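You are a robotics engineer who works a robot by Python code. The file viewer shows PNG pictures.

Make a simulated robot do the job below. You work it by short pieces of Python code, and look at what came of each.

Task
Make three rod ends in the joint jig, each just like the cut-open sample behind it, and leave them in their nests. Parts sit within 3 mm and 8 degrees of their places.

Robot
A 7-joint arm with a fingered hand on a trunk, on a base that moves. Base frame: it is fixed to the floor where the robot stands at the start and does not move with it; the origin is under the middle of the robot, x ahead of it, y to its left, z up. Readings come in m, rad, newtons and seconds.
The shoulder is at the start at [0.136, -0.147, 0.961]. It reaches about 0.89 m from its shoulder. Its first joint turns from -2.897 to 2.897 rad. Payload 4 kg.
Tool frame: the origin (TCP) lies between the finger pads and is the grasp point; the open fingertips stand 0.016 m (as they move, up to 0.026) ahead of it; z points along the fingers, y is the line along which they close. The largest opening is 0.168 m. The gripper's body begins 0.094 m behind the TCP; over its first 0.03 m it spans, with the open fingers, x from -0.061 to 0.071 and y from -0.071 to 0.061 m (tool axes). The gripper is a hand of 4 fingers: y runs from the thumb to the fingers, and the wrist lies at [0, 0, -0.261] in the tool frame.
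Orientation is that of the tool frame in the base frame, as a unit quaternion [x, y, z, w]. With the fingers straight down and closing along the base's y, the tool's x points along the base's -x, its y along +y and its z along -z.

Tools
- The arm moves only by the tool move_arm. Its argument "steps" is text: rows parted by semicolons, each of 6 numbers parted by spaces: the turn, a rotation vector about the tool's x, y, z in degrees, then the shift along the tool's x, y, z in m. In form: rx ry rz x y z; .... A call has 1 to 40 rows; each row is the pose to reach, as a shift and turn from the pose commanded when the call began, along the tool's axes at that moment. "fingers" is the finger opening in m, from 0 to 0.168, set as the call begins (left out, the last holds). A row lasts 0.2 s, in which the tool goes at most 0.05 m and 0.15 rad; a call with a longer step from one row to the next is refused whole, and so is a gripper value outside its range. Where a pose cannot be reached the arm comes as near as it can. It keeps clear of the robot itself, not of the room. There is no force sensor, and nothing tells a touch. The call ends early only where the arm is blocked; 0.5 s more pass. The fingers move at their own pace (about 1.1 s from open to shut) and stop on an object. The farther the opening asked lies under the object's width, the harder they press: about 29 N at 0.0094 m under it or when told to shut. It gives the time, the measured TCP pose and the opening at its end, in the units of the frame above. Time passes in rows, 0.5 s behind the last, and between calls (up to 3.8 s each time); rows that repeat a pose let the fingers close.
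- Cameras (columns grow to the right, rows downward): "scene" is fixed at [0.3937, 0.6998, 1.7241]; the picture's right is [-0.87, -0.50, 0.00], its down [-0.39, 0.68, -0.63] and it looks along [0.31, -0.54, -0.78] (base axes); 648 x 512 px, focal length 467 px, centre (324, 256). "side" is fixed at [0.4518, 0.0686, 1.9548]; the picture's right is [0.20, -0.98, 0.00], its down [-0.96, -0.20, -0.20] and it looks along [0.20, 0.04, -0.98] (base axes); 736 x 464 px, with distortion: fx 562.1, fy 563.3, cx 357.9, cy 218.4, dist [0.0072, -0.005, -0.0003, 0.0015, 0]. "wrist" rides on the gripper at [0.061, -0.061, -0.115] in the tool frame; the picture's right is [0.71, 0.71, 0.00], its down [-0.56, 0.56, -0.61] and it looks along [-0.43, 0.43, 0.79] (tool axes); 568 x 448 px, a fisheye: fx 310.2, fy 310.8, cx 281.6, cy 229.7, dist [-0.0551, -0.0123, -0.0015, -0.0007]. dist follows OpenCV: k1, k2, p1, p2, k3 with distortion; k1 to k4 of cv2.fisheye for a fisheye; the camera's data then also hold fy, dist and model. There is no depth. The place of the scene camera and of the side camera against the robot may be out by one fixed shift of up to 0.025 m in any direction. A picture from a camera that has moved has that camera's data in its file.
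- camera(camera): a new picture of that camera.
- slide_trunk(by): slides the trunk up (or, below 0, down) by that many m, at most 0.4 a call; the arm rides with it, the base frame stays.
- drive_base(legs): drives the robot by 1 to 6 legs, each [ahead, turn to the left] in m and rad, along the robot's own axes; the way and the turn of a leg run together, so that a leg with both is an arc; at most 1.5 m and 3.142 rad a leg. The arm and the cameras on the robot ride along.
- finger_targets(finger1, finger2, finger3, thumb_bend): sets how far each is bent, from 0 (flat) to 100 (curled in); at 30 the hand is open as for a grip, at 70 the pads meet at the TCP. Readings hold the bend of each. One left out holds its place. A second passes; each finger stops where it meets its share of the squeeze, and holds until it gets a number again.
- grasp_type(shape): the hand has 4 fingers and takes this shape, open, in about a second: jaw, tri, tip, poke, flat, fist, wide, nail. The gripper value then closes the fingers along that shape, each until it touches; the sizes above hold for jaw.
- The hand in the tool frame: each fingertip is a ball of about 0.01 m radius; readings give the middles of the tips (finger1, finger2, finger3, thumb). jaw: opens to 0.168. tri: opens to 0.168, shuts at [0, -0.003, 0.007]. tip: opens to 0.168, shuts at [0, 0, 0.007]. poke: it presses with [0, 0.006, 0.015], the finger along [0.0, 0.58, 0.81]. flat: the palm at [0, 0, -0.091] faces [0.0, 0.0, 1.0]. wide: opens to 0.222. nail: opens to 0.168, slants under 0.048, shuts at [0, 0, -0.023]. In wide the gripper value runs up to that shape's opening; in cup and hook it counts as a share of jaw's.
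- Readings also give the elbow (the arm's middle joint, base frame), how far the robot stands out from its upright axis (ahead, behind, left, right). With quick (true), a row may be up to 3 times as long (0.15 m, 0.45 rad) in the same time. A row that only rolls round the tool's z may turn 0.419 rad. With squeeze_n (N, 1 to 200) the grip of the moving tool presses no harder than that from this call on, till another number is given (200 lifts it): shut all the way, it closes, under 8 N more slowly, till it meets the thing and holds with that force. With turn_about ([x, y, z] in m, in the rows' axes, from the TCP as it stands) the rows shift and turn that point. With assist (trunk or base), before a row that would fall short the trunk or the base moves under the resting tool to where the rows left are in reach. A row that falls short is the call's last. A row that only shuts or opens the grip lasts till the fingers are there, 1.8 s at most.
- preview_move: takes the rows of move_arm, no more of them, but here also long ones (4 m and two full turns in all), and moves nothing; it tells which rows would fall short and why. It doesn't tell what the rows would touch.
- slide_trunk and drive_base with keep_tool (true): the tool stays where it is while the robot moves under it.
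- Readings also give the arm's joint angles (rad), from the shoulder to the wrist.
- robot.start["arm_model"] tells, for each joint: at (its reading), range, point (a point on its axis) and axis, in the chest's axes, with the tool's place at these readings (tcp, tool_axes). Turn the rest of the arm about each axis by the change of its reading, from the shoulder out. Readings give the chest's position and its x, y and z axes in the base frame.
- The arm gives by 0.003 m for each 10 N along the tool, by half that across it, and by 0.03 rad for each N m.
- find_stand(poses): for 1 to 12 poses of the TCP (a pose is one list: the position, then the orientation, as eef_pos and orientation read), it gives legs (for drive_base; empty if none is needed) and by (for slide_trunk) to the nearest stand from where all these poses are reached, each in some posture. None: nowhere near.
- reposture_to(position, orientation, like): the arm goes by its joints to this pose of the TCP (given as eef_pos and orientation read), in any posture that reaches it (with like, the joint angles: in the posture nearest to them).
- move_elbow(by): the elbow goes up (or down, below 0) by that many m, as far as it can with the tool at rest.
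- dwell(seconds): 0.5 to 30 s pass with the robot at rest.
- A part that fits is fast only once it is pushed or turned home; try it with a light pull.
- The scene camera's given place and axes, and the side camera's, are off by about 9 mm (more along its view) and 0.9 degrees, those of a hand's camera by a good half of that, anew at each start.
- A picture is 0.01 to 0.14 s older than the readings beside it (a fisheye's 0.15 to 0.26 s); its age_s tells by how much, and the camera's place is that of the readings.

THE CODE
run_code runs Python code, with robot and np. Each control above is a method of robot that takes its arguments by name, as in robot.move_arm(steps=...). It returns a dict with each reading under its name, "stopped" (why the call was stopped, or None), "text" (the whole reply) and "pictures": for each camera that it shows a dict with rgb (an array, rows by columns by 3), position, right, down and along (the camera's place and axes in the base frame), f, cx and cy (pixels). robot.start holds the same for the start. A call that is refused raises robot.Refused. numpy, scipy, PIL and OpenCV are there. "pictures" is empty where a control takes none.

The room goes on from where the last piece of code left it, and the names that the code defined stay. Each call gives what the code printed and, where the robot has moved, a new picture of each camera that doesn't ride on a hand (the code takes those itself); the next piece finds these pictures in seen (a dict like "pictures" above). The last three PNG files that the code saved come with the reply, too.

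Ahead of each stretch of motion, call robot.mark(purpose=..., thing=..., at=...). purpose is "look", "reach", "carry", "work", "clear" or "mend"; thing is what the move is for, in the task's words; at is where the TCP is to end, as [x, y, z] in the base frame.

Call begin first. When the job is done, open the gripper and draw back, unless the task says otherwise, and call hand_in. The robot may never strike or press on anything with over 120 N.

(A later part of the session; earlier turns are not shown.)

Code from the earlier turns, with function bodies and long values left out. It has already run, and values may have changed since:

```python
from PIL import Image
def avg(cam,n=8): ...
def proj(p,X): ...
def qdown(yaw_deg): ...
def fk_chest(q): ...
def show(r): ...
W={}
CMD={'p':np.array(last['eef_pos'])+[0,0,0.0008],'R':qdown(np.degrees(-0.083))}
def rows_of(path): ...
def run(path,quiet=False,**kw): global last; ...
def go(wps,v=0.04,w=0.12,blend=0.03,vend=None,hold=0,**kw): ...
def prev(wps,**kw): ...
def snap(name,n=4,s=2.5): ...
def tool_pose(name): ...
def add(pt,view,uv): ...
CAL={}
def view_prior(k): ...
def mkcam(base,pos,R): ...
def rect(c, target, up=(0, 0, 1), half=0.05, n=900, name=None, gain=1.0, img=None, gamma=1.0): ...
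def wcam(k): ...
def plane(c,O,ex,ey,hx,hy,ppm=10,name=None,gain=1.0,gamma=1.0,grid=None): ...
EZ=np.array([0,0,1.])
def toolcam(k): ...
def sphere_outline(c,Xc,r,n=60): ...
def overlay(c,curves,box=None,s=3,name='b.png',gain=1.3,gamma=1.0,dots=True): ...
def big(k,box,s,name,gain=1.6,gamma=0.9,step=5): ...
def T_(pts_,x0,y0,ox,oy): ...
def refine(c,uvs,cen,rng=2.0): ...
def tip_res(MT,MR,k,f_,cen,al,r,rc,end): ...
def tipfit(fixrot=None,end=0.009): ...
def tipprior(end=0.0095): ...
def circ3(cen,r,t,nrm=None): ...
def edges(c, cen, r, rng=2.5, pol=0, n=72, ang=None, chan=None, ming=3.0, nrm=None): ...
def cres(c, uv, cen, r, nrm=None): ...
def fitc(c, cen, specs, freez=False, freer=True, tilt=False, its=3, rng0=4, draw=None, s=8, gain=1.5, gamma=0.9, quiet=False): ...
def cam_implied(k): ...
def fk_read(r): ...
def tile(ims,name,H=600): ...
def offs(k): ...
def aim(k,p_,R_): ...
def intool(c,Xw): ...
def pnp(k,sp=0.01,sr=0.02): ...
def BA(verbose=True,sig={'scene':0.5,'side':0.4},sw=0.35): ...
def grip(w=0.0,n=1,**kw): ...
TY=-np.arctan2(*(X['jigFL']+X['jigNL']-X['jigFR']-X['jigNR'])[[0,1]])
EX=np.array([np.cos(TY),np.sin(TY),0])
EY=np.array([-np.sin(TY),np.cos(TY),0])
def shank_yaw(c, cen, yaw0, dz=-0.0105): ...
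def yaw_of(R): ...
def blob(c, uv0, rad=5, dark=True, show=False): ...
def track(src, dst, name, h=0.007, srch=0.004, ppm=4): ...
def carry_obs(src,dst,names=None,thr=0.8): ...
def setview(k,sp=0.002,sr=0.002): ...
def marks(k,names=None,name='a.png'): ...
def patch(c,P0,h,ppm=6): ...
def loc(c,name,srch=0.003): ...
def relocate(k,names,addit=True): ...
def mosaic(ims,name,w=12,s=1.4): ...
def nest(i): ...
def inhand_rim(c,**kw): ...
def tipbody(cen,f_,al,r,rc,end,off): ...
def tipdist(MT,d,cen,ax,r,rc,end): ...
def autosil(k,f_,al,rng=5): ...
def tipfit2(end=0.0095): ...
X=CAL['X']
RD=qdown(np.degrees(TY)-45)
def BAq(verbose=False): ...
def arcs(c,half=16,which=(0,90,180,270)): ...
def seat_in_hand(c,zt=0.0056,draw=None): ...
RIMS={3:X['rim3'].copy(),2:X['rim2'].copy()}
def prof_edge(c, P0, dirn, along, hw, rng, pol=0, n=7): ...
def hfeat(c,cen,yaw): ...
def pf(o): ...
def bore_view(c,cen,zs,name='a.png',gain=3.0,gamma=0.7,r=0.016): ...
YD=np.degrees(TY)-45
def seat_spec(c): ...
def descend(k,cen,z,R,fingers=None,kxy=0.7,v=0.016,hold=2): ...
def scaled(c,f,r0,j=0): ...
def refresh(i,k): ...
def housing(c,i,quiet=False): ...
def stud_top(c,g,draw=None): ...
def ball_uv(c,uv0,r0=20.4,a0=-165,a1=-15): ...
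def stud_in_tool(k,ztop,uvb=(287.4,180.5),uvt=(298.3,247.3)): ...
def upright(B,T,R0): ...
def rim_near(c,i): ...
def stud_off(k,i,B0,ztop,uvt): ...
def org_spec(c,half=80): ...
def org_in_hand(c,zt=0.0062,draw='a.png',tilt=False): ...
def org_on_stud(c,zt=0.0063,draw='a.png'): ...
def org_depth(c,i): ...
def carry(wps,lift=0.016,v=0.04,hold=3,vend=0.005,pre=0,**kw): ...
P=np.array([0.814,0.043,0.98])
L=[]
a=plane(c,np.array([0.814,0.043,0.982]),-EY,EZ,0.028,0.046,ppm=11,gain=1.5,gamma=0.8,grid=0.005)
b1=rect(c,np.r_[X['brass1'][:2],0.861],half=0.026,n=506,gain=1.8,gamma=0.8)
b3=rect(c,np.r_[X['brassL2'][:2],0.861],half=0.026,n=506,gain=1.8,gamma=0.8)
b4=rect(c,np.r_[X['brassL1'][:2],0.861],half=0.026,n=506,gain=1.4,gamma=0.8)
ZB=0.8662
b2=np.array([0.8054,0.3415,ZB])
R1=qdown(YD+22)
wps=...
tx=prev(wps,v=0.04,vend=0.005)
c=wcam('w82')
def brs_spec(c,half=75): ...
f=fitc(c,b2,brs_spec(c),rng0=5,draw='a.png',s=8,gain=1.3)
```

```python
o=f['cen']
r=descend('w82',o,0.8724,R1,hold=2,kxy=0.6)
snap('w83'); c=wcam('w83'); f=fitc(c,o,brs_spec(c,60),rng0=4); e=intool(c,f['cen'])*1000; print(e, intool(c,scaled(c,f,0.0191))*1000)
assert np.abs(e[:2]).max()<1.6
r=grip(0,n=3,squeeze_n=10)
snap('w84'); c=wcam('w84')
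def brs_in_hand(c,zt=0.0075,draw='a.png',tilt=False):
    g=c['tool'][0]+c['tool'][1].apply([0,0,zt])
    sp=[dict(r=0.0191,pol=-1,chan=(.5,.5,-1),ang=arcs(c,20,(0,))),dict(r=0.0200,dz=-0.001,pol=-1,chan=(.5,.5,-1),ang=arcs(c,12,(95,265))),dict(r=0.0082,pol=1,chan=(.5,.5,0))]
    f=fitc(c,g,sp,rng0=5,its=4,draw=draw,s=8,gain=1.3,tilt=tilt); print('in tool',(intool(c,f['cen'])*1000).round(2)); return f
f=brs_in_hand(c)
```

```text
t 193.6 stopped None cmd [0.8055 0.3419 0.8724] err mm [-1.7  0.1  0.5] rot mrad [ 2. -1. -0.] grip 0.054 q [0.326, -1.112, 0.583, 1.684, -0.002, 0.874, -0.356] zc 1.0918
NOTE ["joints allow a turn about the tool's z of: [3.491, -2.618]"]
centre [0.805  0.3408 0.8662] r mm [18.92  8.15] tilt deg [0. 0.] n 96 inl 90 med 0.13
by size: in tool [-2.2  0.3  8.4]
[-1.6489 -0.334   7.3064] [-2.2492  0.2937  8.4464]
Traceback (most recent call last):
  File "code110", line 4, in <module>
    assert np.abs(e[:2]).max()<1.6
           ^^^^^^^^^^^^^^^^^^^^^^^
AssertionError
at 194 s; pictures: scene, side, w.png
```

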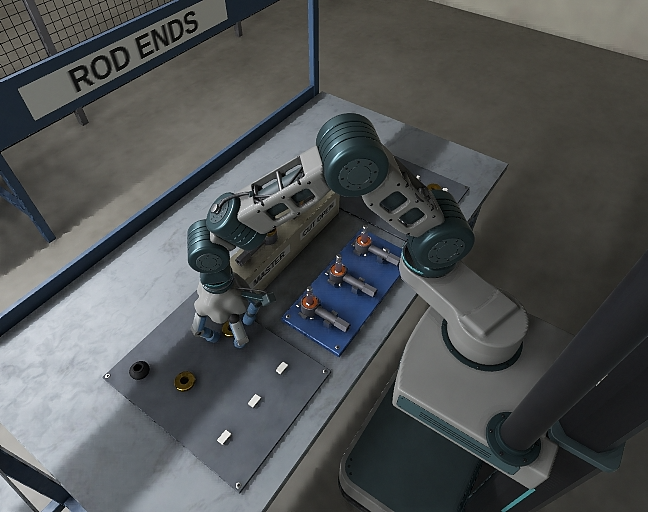

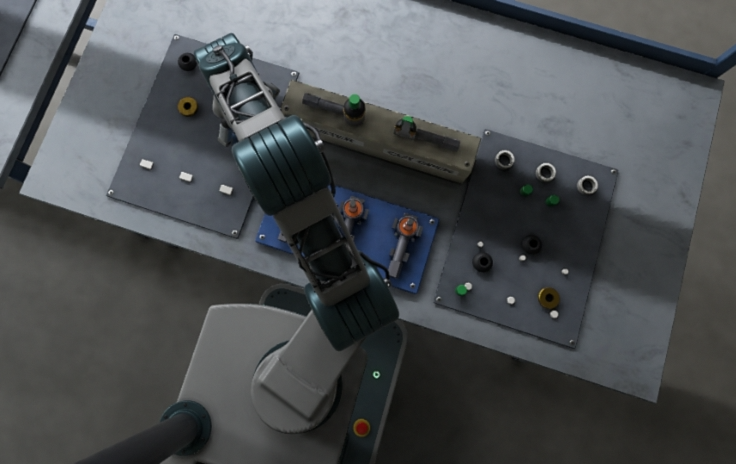

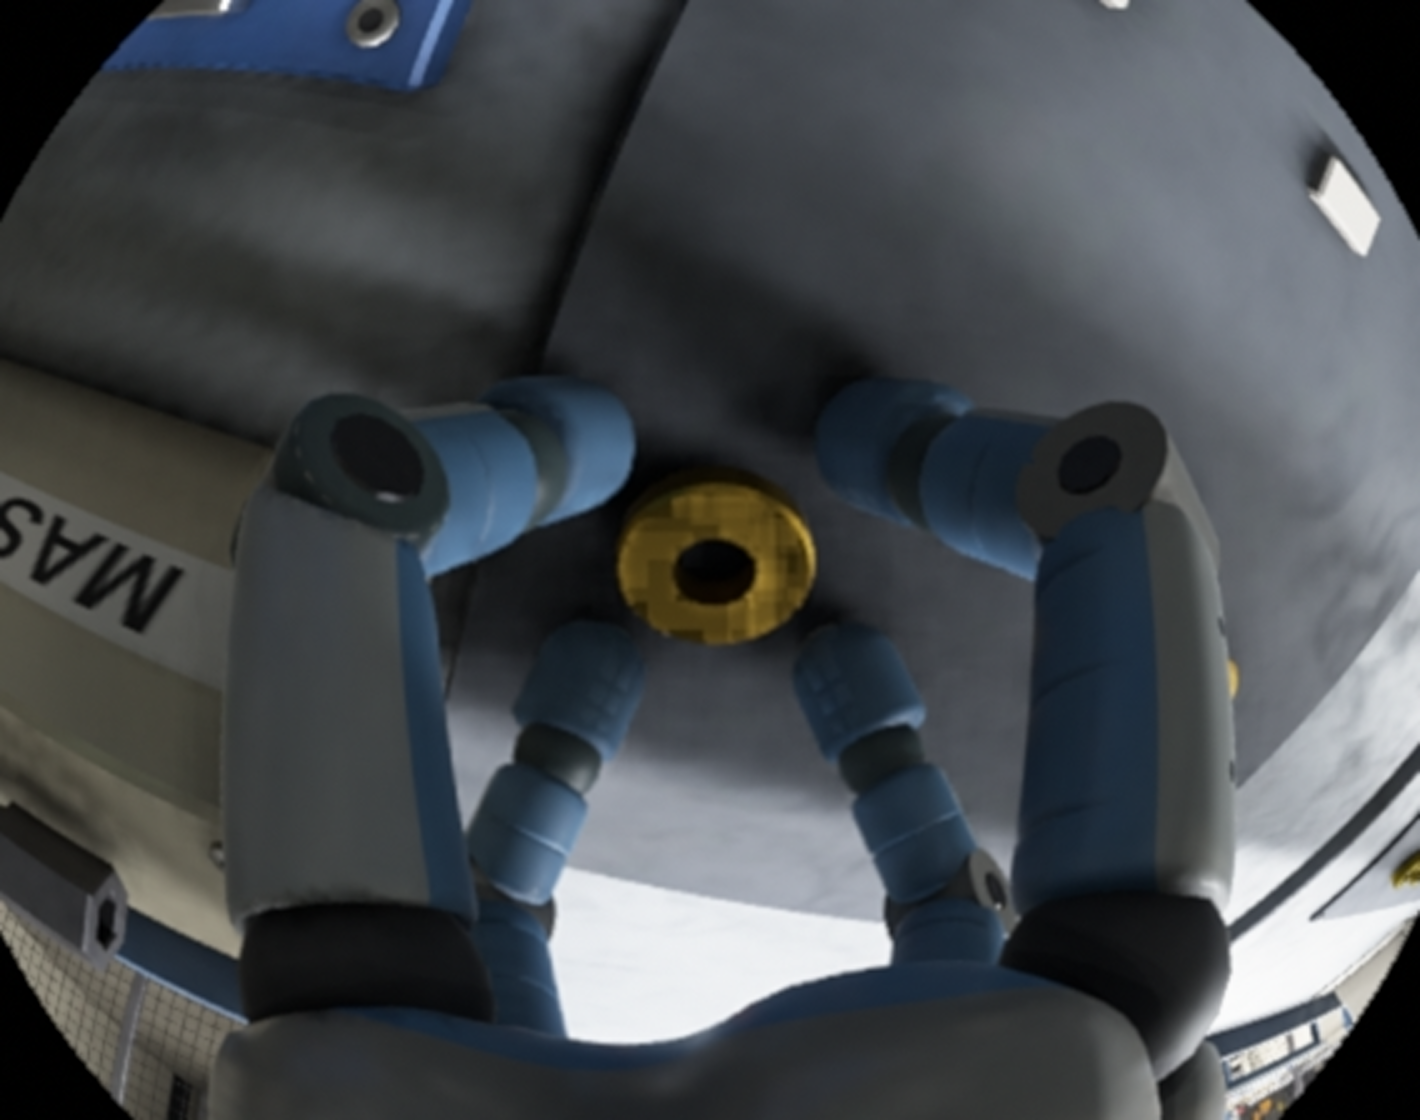

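```python
p1=CMD['p']+R1.apply([-0.0017,0,0.0006])
r=run([(p1,R1)]*4,fingers=0,squeeze_n=10); print(r['fingertips'])
snap('w84'); c=wcam('w84')
def brs_in_hand(c,zt=0.0075,draw='a.png',tilt=False):
    g=c['tool'][0]+c['tool'][1].apply([0,0,zt])
    sp=[dict(r=0.0191,pol=-1,chan=(.5,.5,-1),ang=arcs(c,20,(0,))),dict(r=0.0200,dz=-0.001,pol=-1,chan=(.5,.5,-1),ang=arcs(c,12,(95,265))),dict(r=0.0082,pol=1,chan=(.5,.5,0))]
    f=fitc(c,g,sp,rng0=5,its=4,draw=draw,s=8,gain=1.3,tilt=tilt); print('in tool',(intool(c,f['cen'])*1000).round(2)); return f
f=brs_in_hand(c)
```

```text
t 194.9 stopped None cmd [0.807  0.3411 0.8718] err mm [-0.9  0.9  2.1] rot mrad [ 1.  2. -3.] grip 0.0372 q [0.328, -1.107, 0.586, 1.682, -0.002, 0.874, -0.36] zc 1.0917
NOTE ["joints allow a turn about the tool's z of: [3.491, -2.618]"]
[[0.0272, 0.0006, 0.0058], [-0.0002, 0.0277, 0.0057], [-0.027, -0.0004, 0.0061], [0.0001, -0.0265, 0.0058]]
centre [0.8051 0.3417 0.866 ] r mm [18.41 20.12  8.2 ] tilt deg [-0.  0.] n 87 inl 79 med 0.15
in tool [ 0.29 -0.01  7.5 ]
at 195 s; pictures: scene, side, w.png, a.png
```

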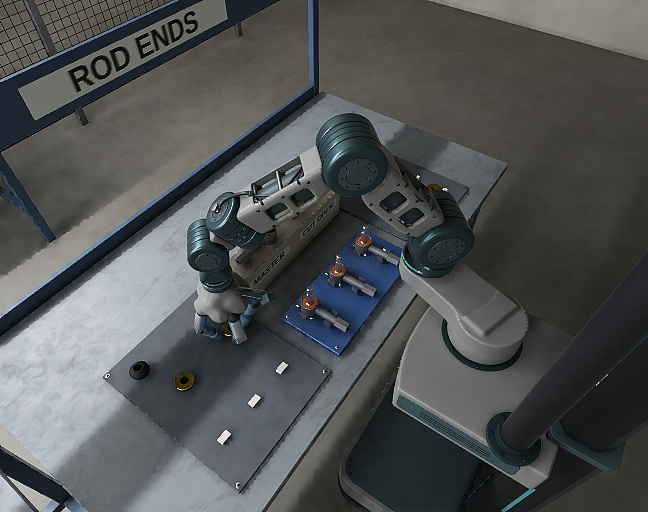

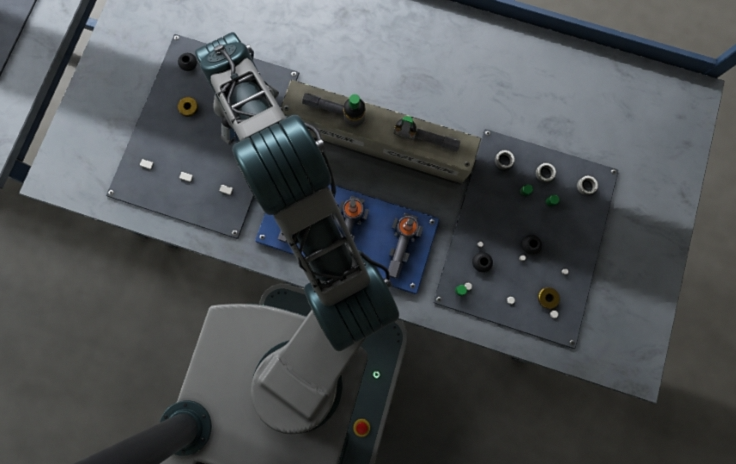

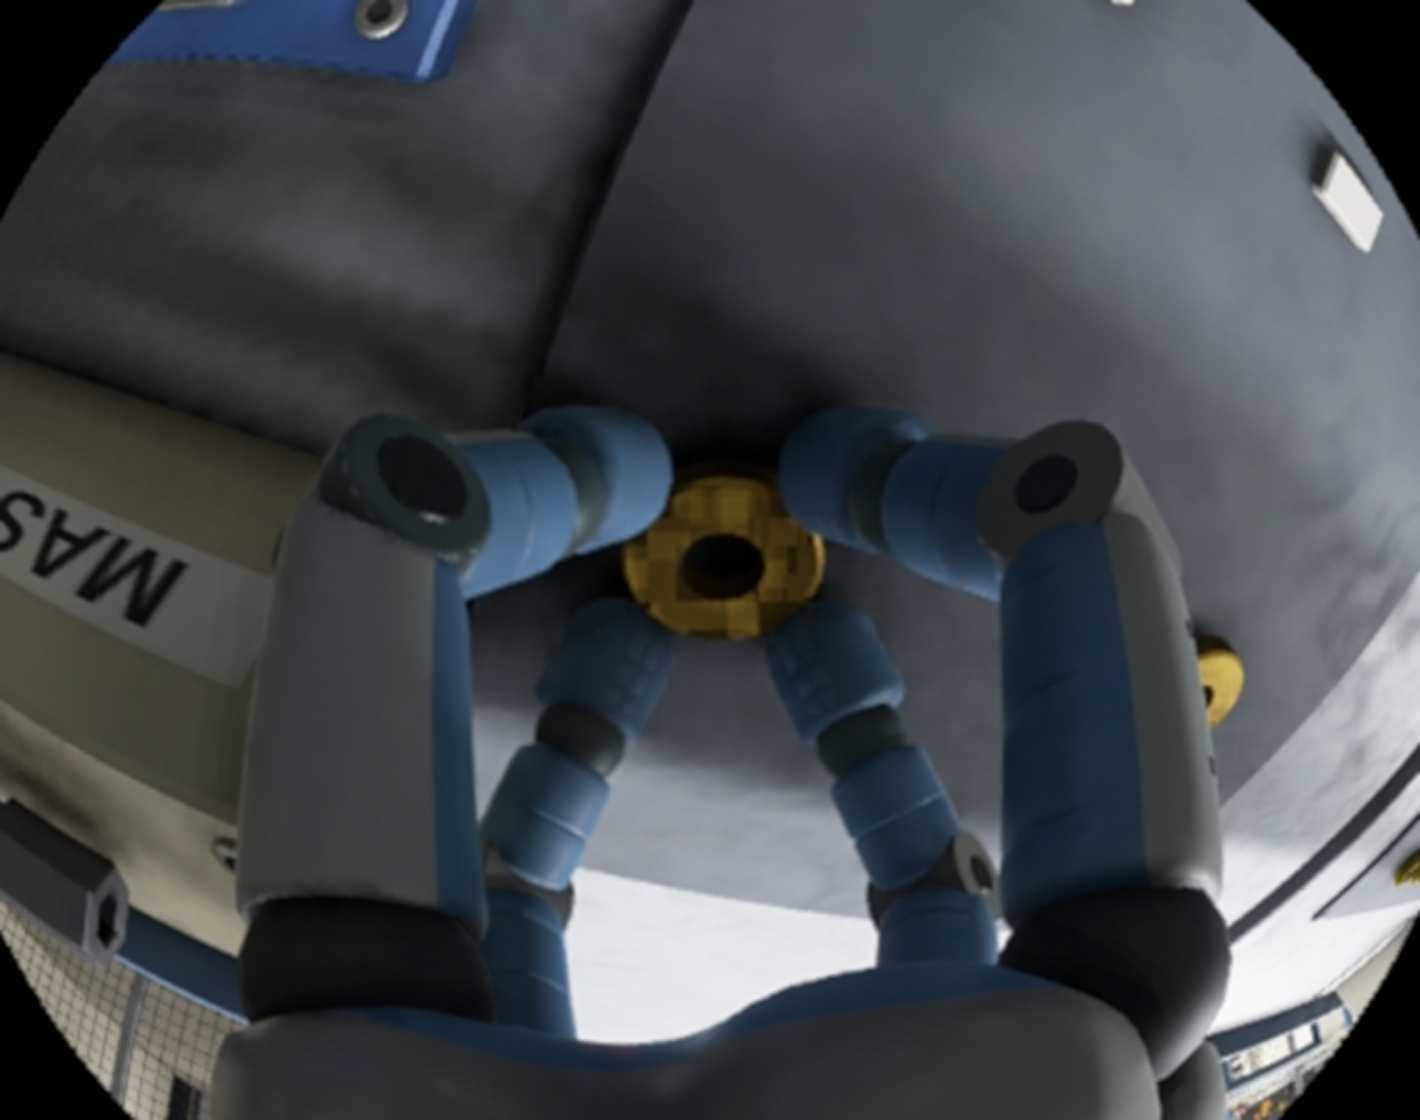

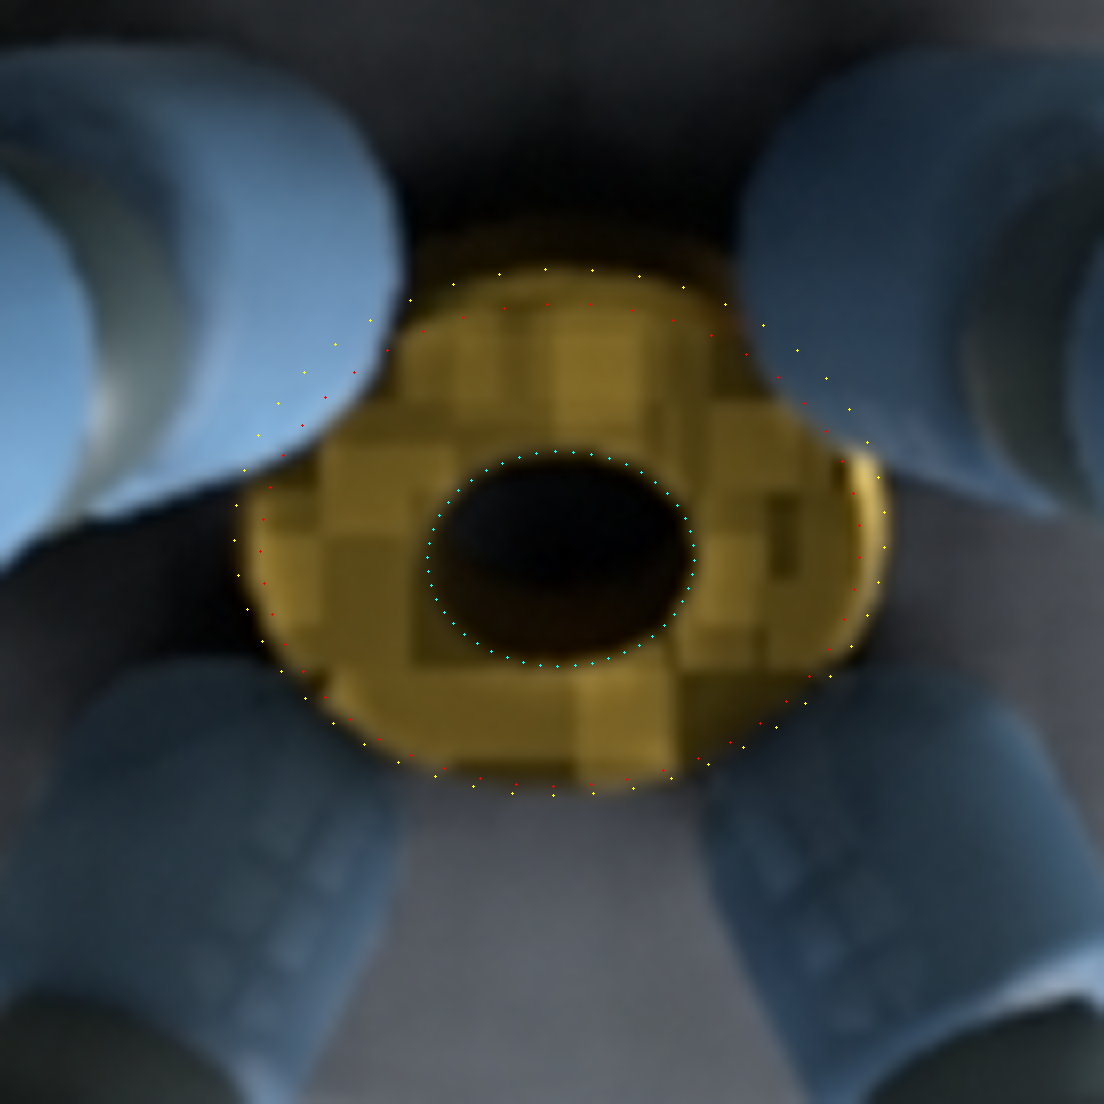

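```python
tgt=np.r_[RIMS[1][:2]+0.0003*EX[:2],0.967]
robot.mark(purpose='carry',thing='brass cover',at=[tgt[0],tgt[1],0.908])
p0=CMD['p'].copy()
r=run([(p0+[0,0,z],R1) for z in(0,0.005,0.013,0.022,0.028)]); print(r['fingertips'])
snap('w85'); c=wcam('w85'); f=brs_in_hand(c,tilt=True)
```

```text
t 196.5 stopped None cmd [0.807  0.3411 0.8998] err mm [-1.8  0.7 -0.3] rot mrad [ 1.  2. -0.] grip 0.037 q [0.319, -1.1, 0.527, 1.669, 0.0, 0.944, -0.363] zc 1.0917
NOTE ["joints allow a turn about the tool's z of: [3.491, -2.618]"]
[[0.0272, 0.0006, 0.0058], [-0.0002, 0.0277, 0.0057], [-0.0265, 0.0006, 0.006], [0.0001, -0.0265, 0.0058]]
centre [0.8056 0.3422 0.8929] r mm [18.7  19.82  8.32] tilt deg [-0.4  0.8] n 75 inl 68 med 0.17
in tool [0.16 0.45 7.5 ]
at 196 s; pictures: scene, side, w.png, a.png
```

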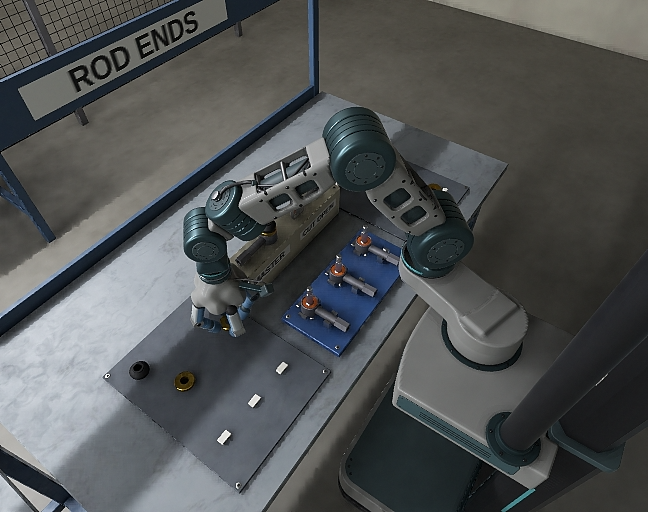

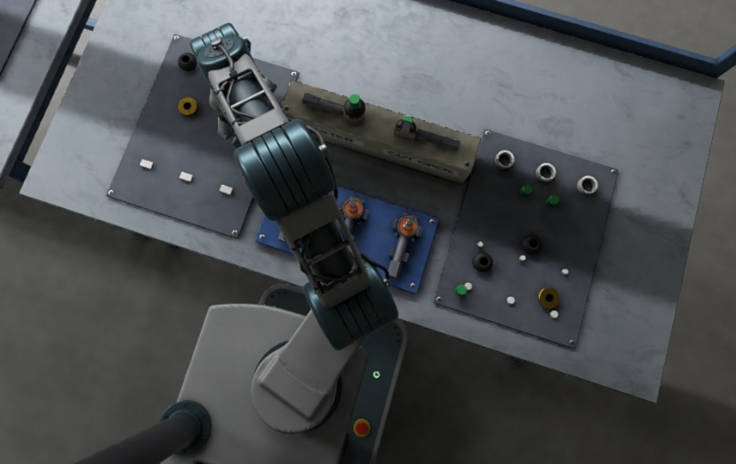

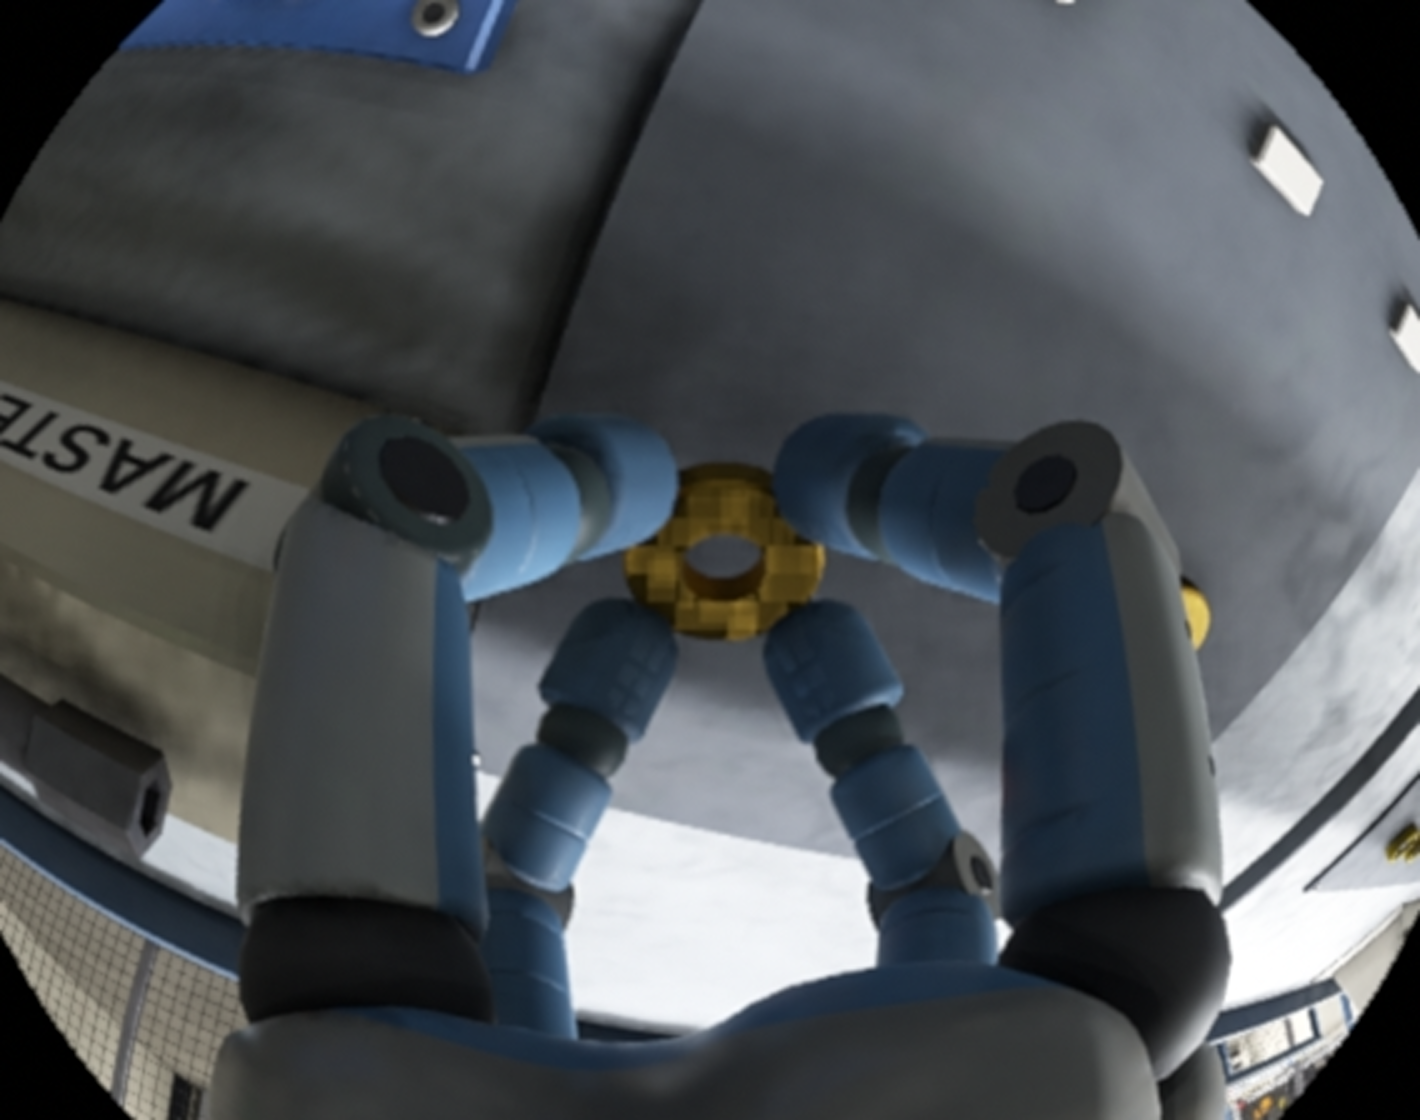

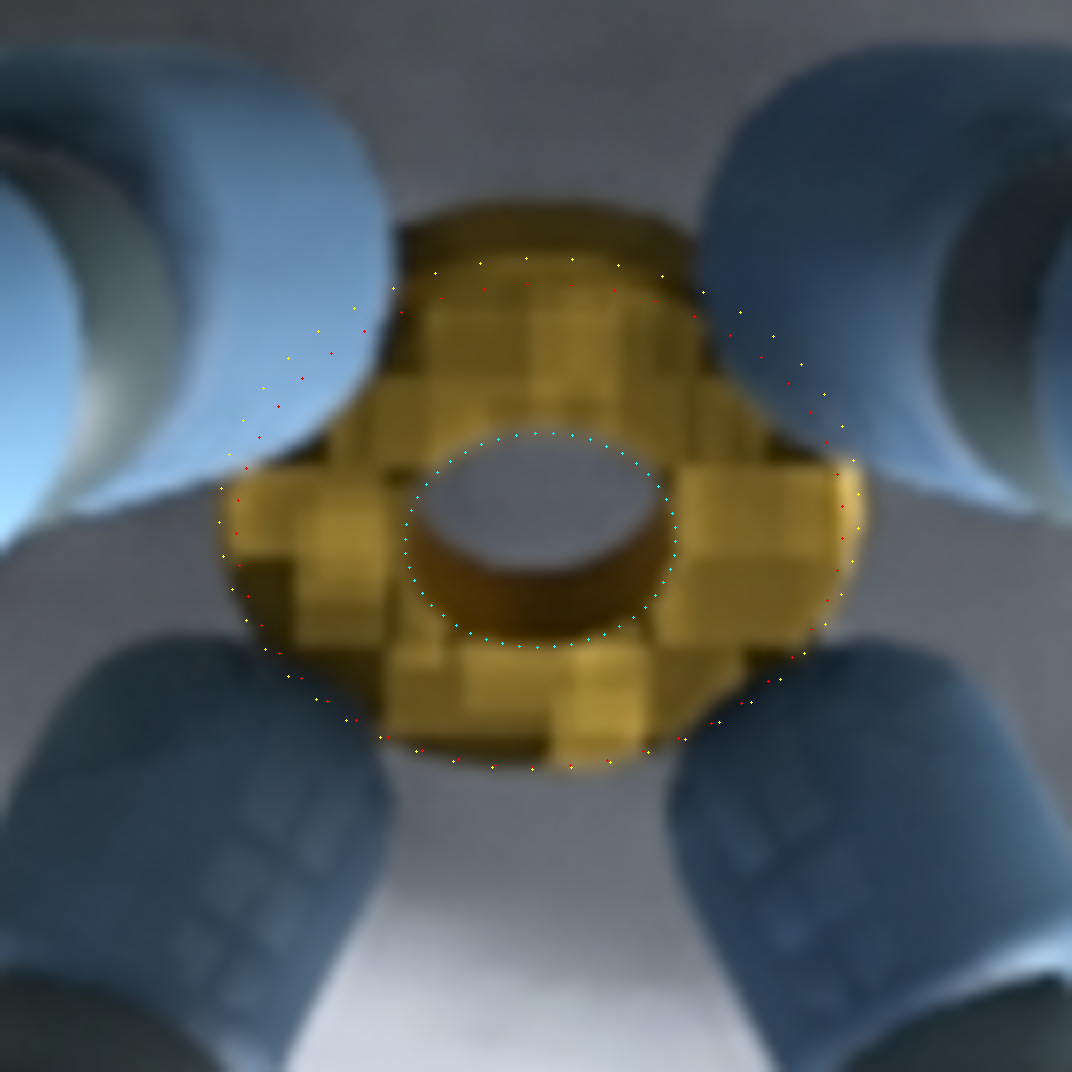

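```python
p0=CMD['p'].copy()
r=go([(p0+[-0.01,0.0,0.065],R1),((0.73,0.27,0.987),RD),(tgt+[0.002,0.002,0.014],RD),(tgt,RD)],v=0.035,vend=0.005,hold=3)
print(r['fingertips'])
snap('w86'); c=wcam('w86'); f=brs_in_hand(c,zt=0.0075)
def rim_or(c,i):
    y=np.degrees(TY)+180
    f=fitc(c,RIMS[i],[dict(r=0.0193,pol=-1,ang=[(y-90,y-35),(y+35,y+90)]),dict(r=0.0168,pol=-1,chan=(1,0,-1),ang=[(y-70,y+70)])],rng0=3,freer=False,draw='b.png'); return f['cen']
rim=rim_or(c,1); h=housing(c,1); print(rim,h)
for nm,q in(('rim',rim),('hex',h)):
    d=f['cen']-q; print(nm,round(d@EX*1000,2),round(d@EY*1000,2))
print(offs('w86')[0]*1000)
```

```text
t 200.0 stopped None cmd [0.6826 0.218  0.967 ] err mm [ 0.6  1.4 -0.4] rot mrad [-4. -0.  4.] grip 0.0031 q [0.553, -1.332, -0.054, 2.21, 0.007, 0.991, 0.01] zc 1.0917
NOTE ["joints allow a turn about the tool's z of: [2.967, -2.967]"]
[[0.0122, -0.0005, 0.0068], [0.0004, 0.013, 0.007], [-0.0118, 0.0001, 0.007], [-0.0004, -0.0121, 0.0072]]
centre [0.6841 0.2198 0.9596] r mm [19.1  19.01  7.62] tilt deg [0. 0.] n 20 inl 15 med 0.20
in tool [0.09 1.43 7.49]
centre [0.6828 0.218  0.8933] r mm [19.3 16.8] tilt deg [0. 0.] n 42 inl 33 med 0.17
housing {'hexin': -0.4, 'hexout': 0.8, 'hx': -0.1, 'hxw': 0.72, 'tp': -0.22, 'tpw': 0.56, 'sh': -0.16, 'shw': 0.76, 'bore': -0.12} dx,dy 0.72 0.27
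[0.6828 0.218  0.8933] [0.683  0.2182 0.8933]
rim 1.16 1.94
hex 0.9 1.76
[0.4915 0.9434 0.1131]
at 200 s; pictures: scene, side, w.png, a.png, b.png
```

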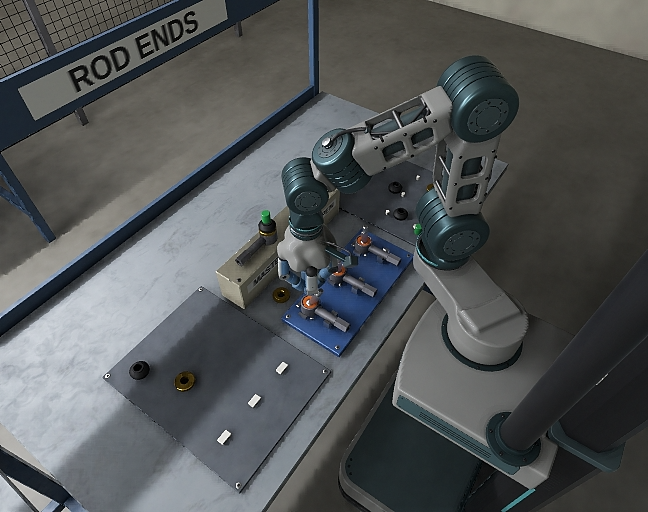

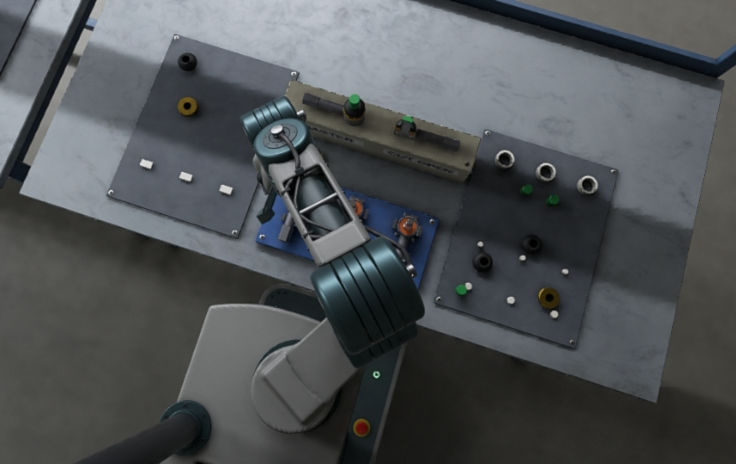

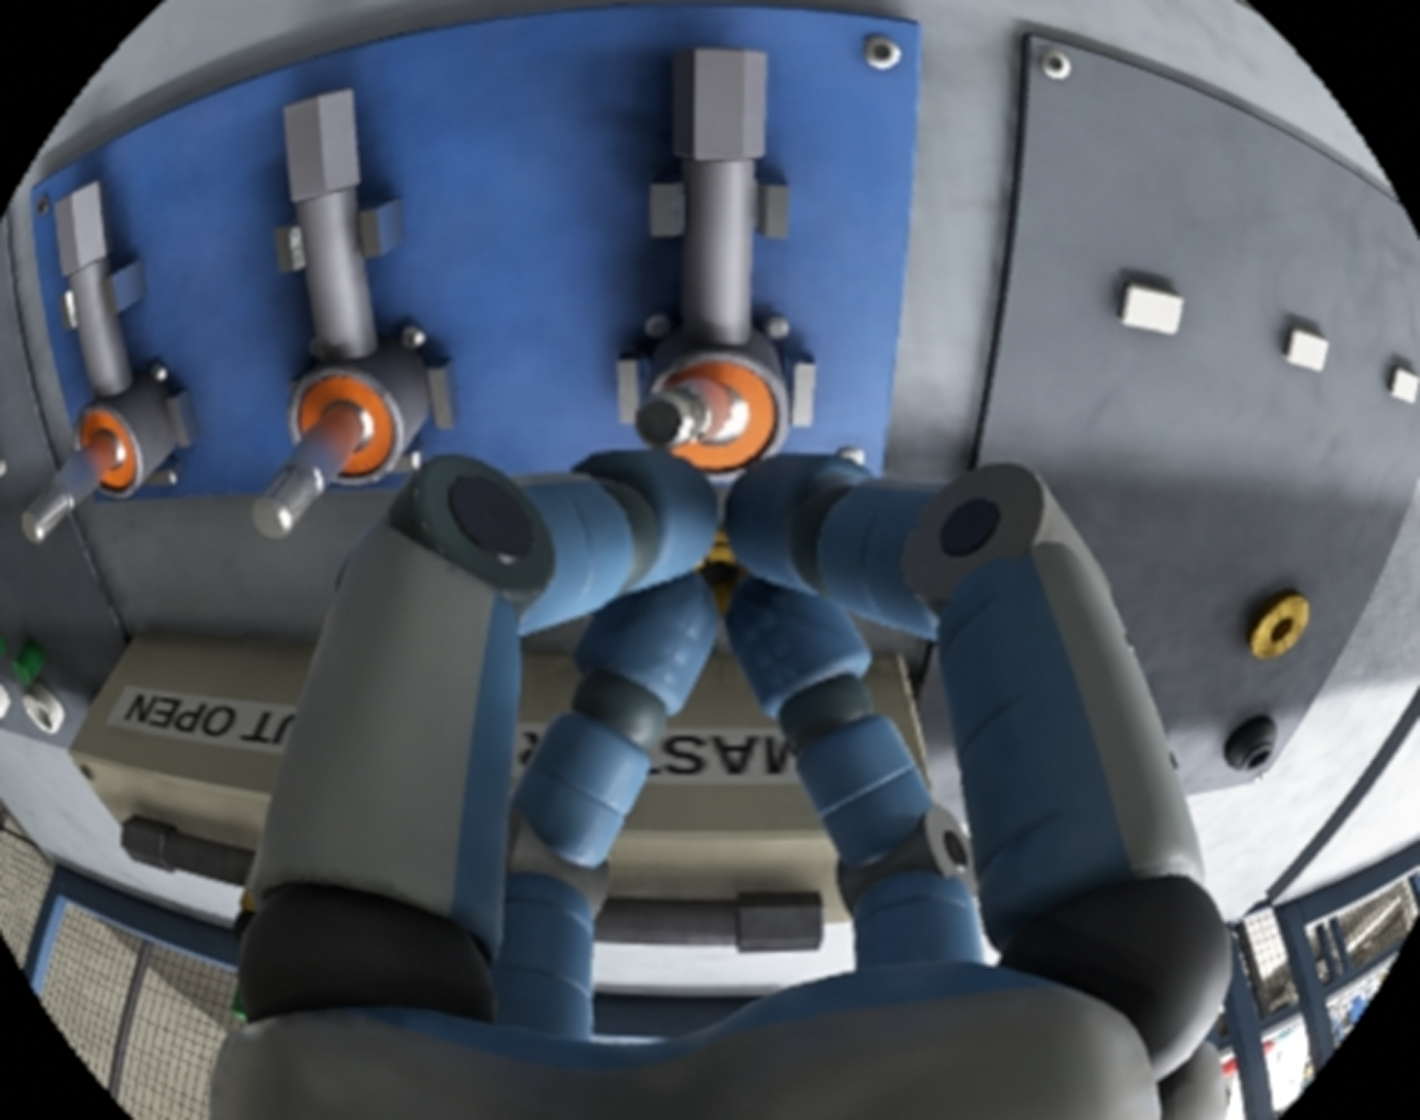

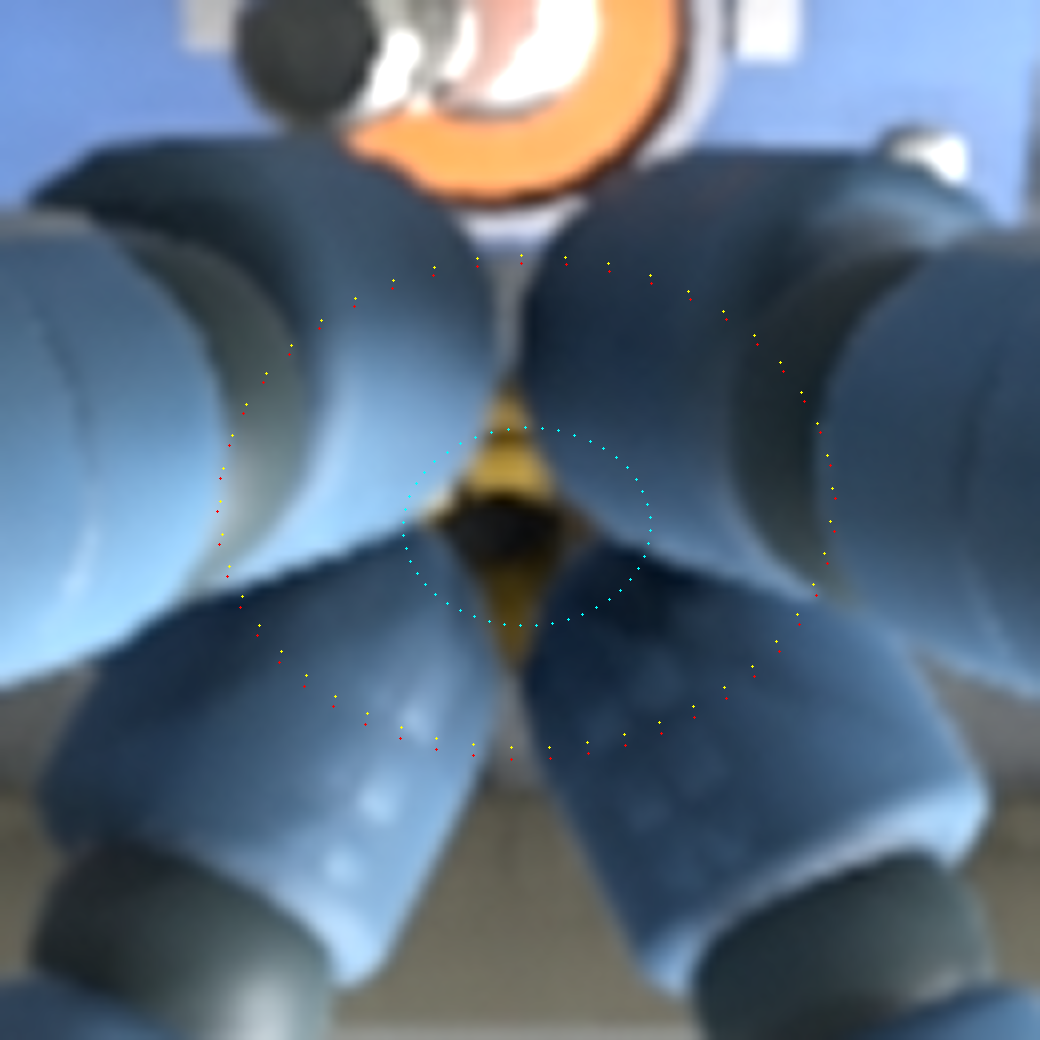

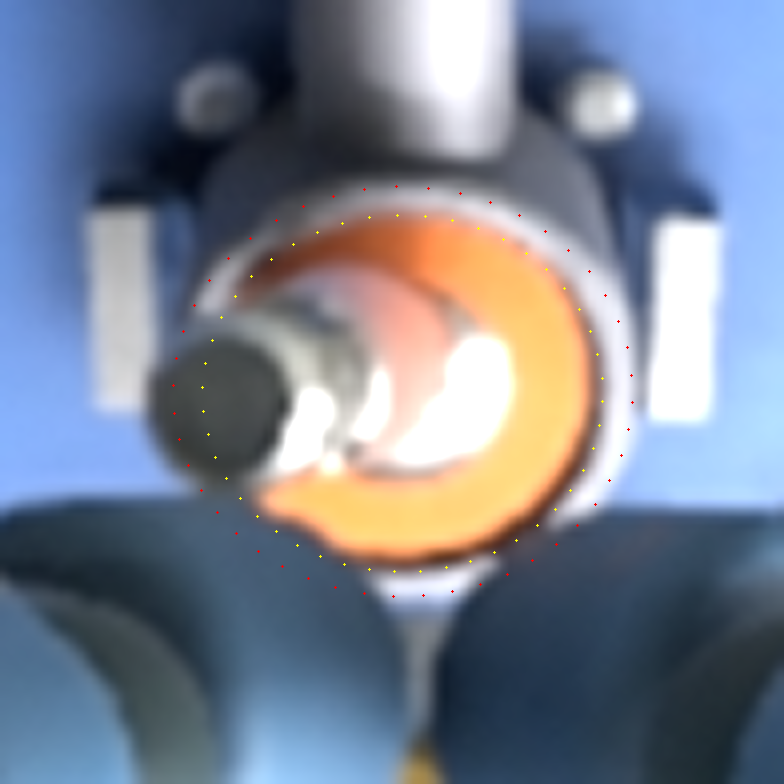

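```python
print([k for k in CAL['C'] if not k.startswith('w')])
S2=avg('scene',8); cs=dict(CAL['C']['scene']); cs['rgbf']=S2['rgbf']; cs['rgb']=S2['rgb']
ZBN=0.8505
a=big(cs,(255,270,345,330),12,'a.png',gain=1.5)
c=wcam('w86'); b=big('w86',(270,205,305,250),16,'b.png',gain=1.8)
```

```text
['scene', 'side']
at 200 s; pictures: a.png, b.png
```

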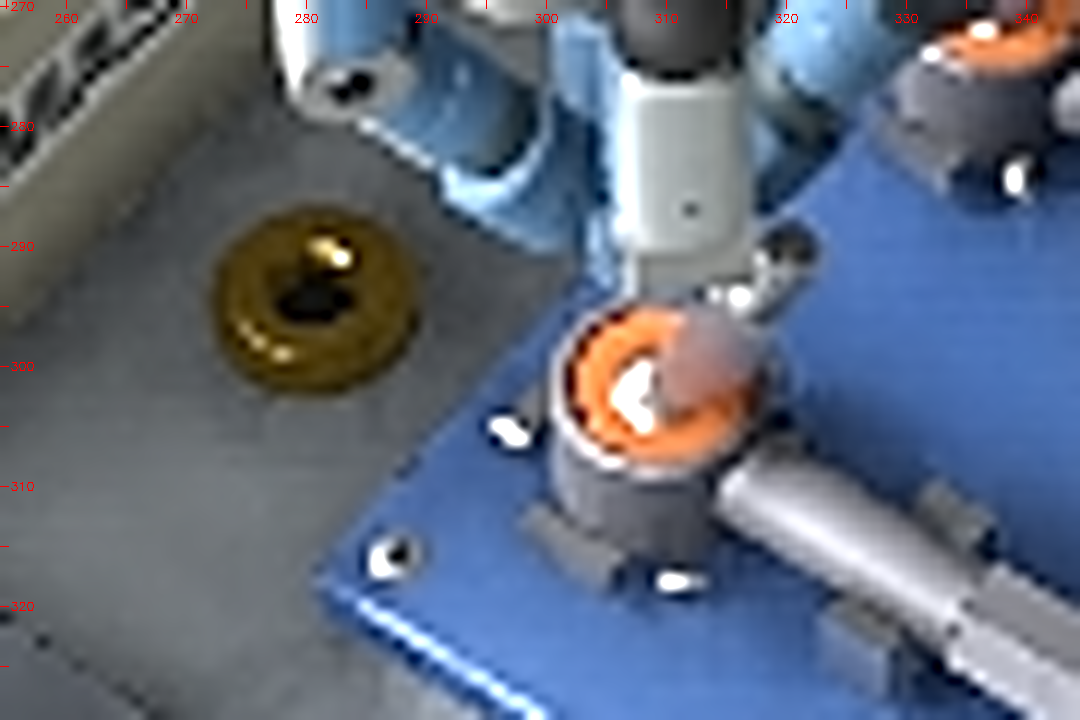

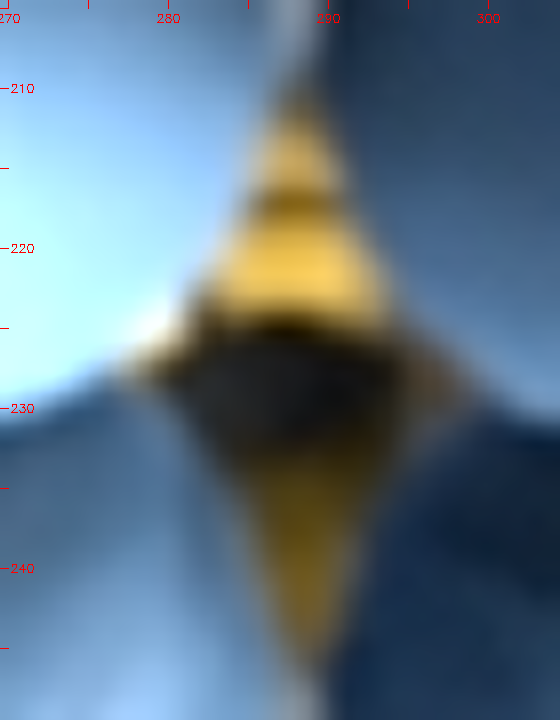

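```python
robot.mark(purpose='mend',thing='brass cover',at=list(CMD['p']))
r=grip(0.05,n=2)
snap('w87',n=6); c=wcam('w87'); big('w87',(255,198,325,258),15,'a.png',gain=1.6)
```

```text
t 201.2 stopped None cmd [0.6826 0.218  0.967 ] err mm [ 0.5  1.4 -0.4] rot mrad [-4. -0.  4.] grip 0.0479 q [0.553, -1.332, -0.054, 2.21, 0.007, 0.991, 0.01] zc 1.0917
NOTE ["joints allow a turn about the tool's z of: [2.967, -2.967]"]
tips [[0.0344, 0.0001, 0.0076], [0.0001, 0.0344, 0.0071], [-0.0338, -0.0006, 0.0068], [-0.0008, -0.034, 0.0073]] [58.0, 58.0, 58.0, 59.0]
at 201 s; pictures: scene, side, w.png, a.png
```

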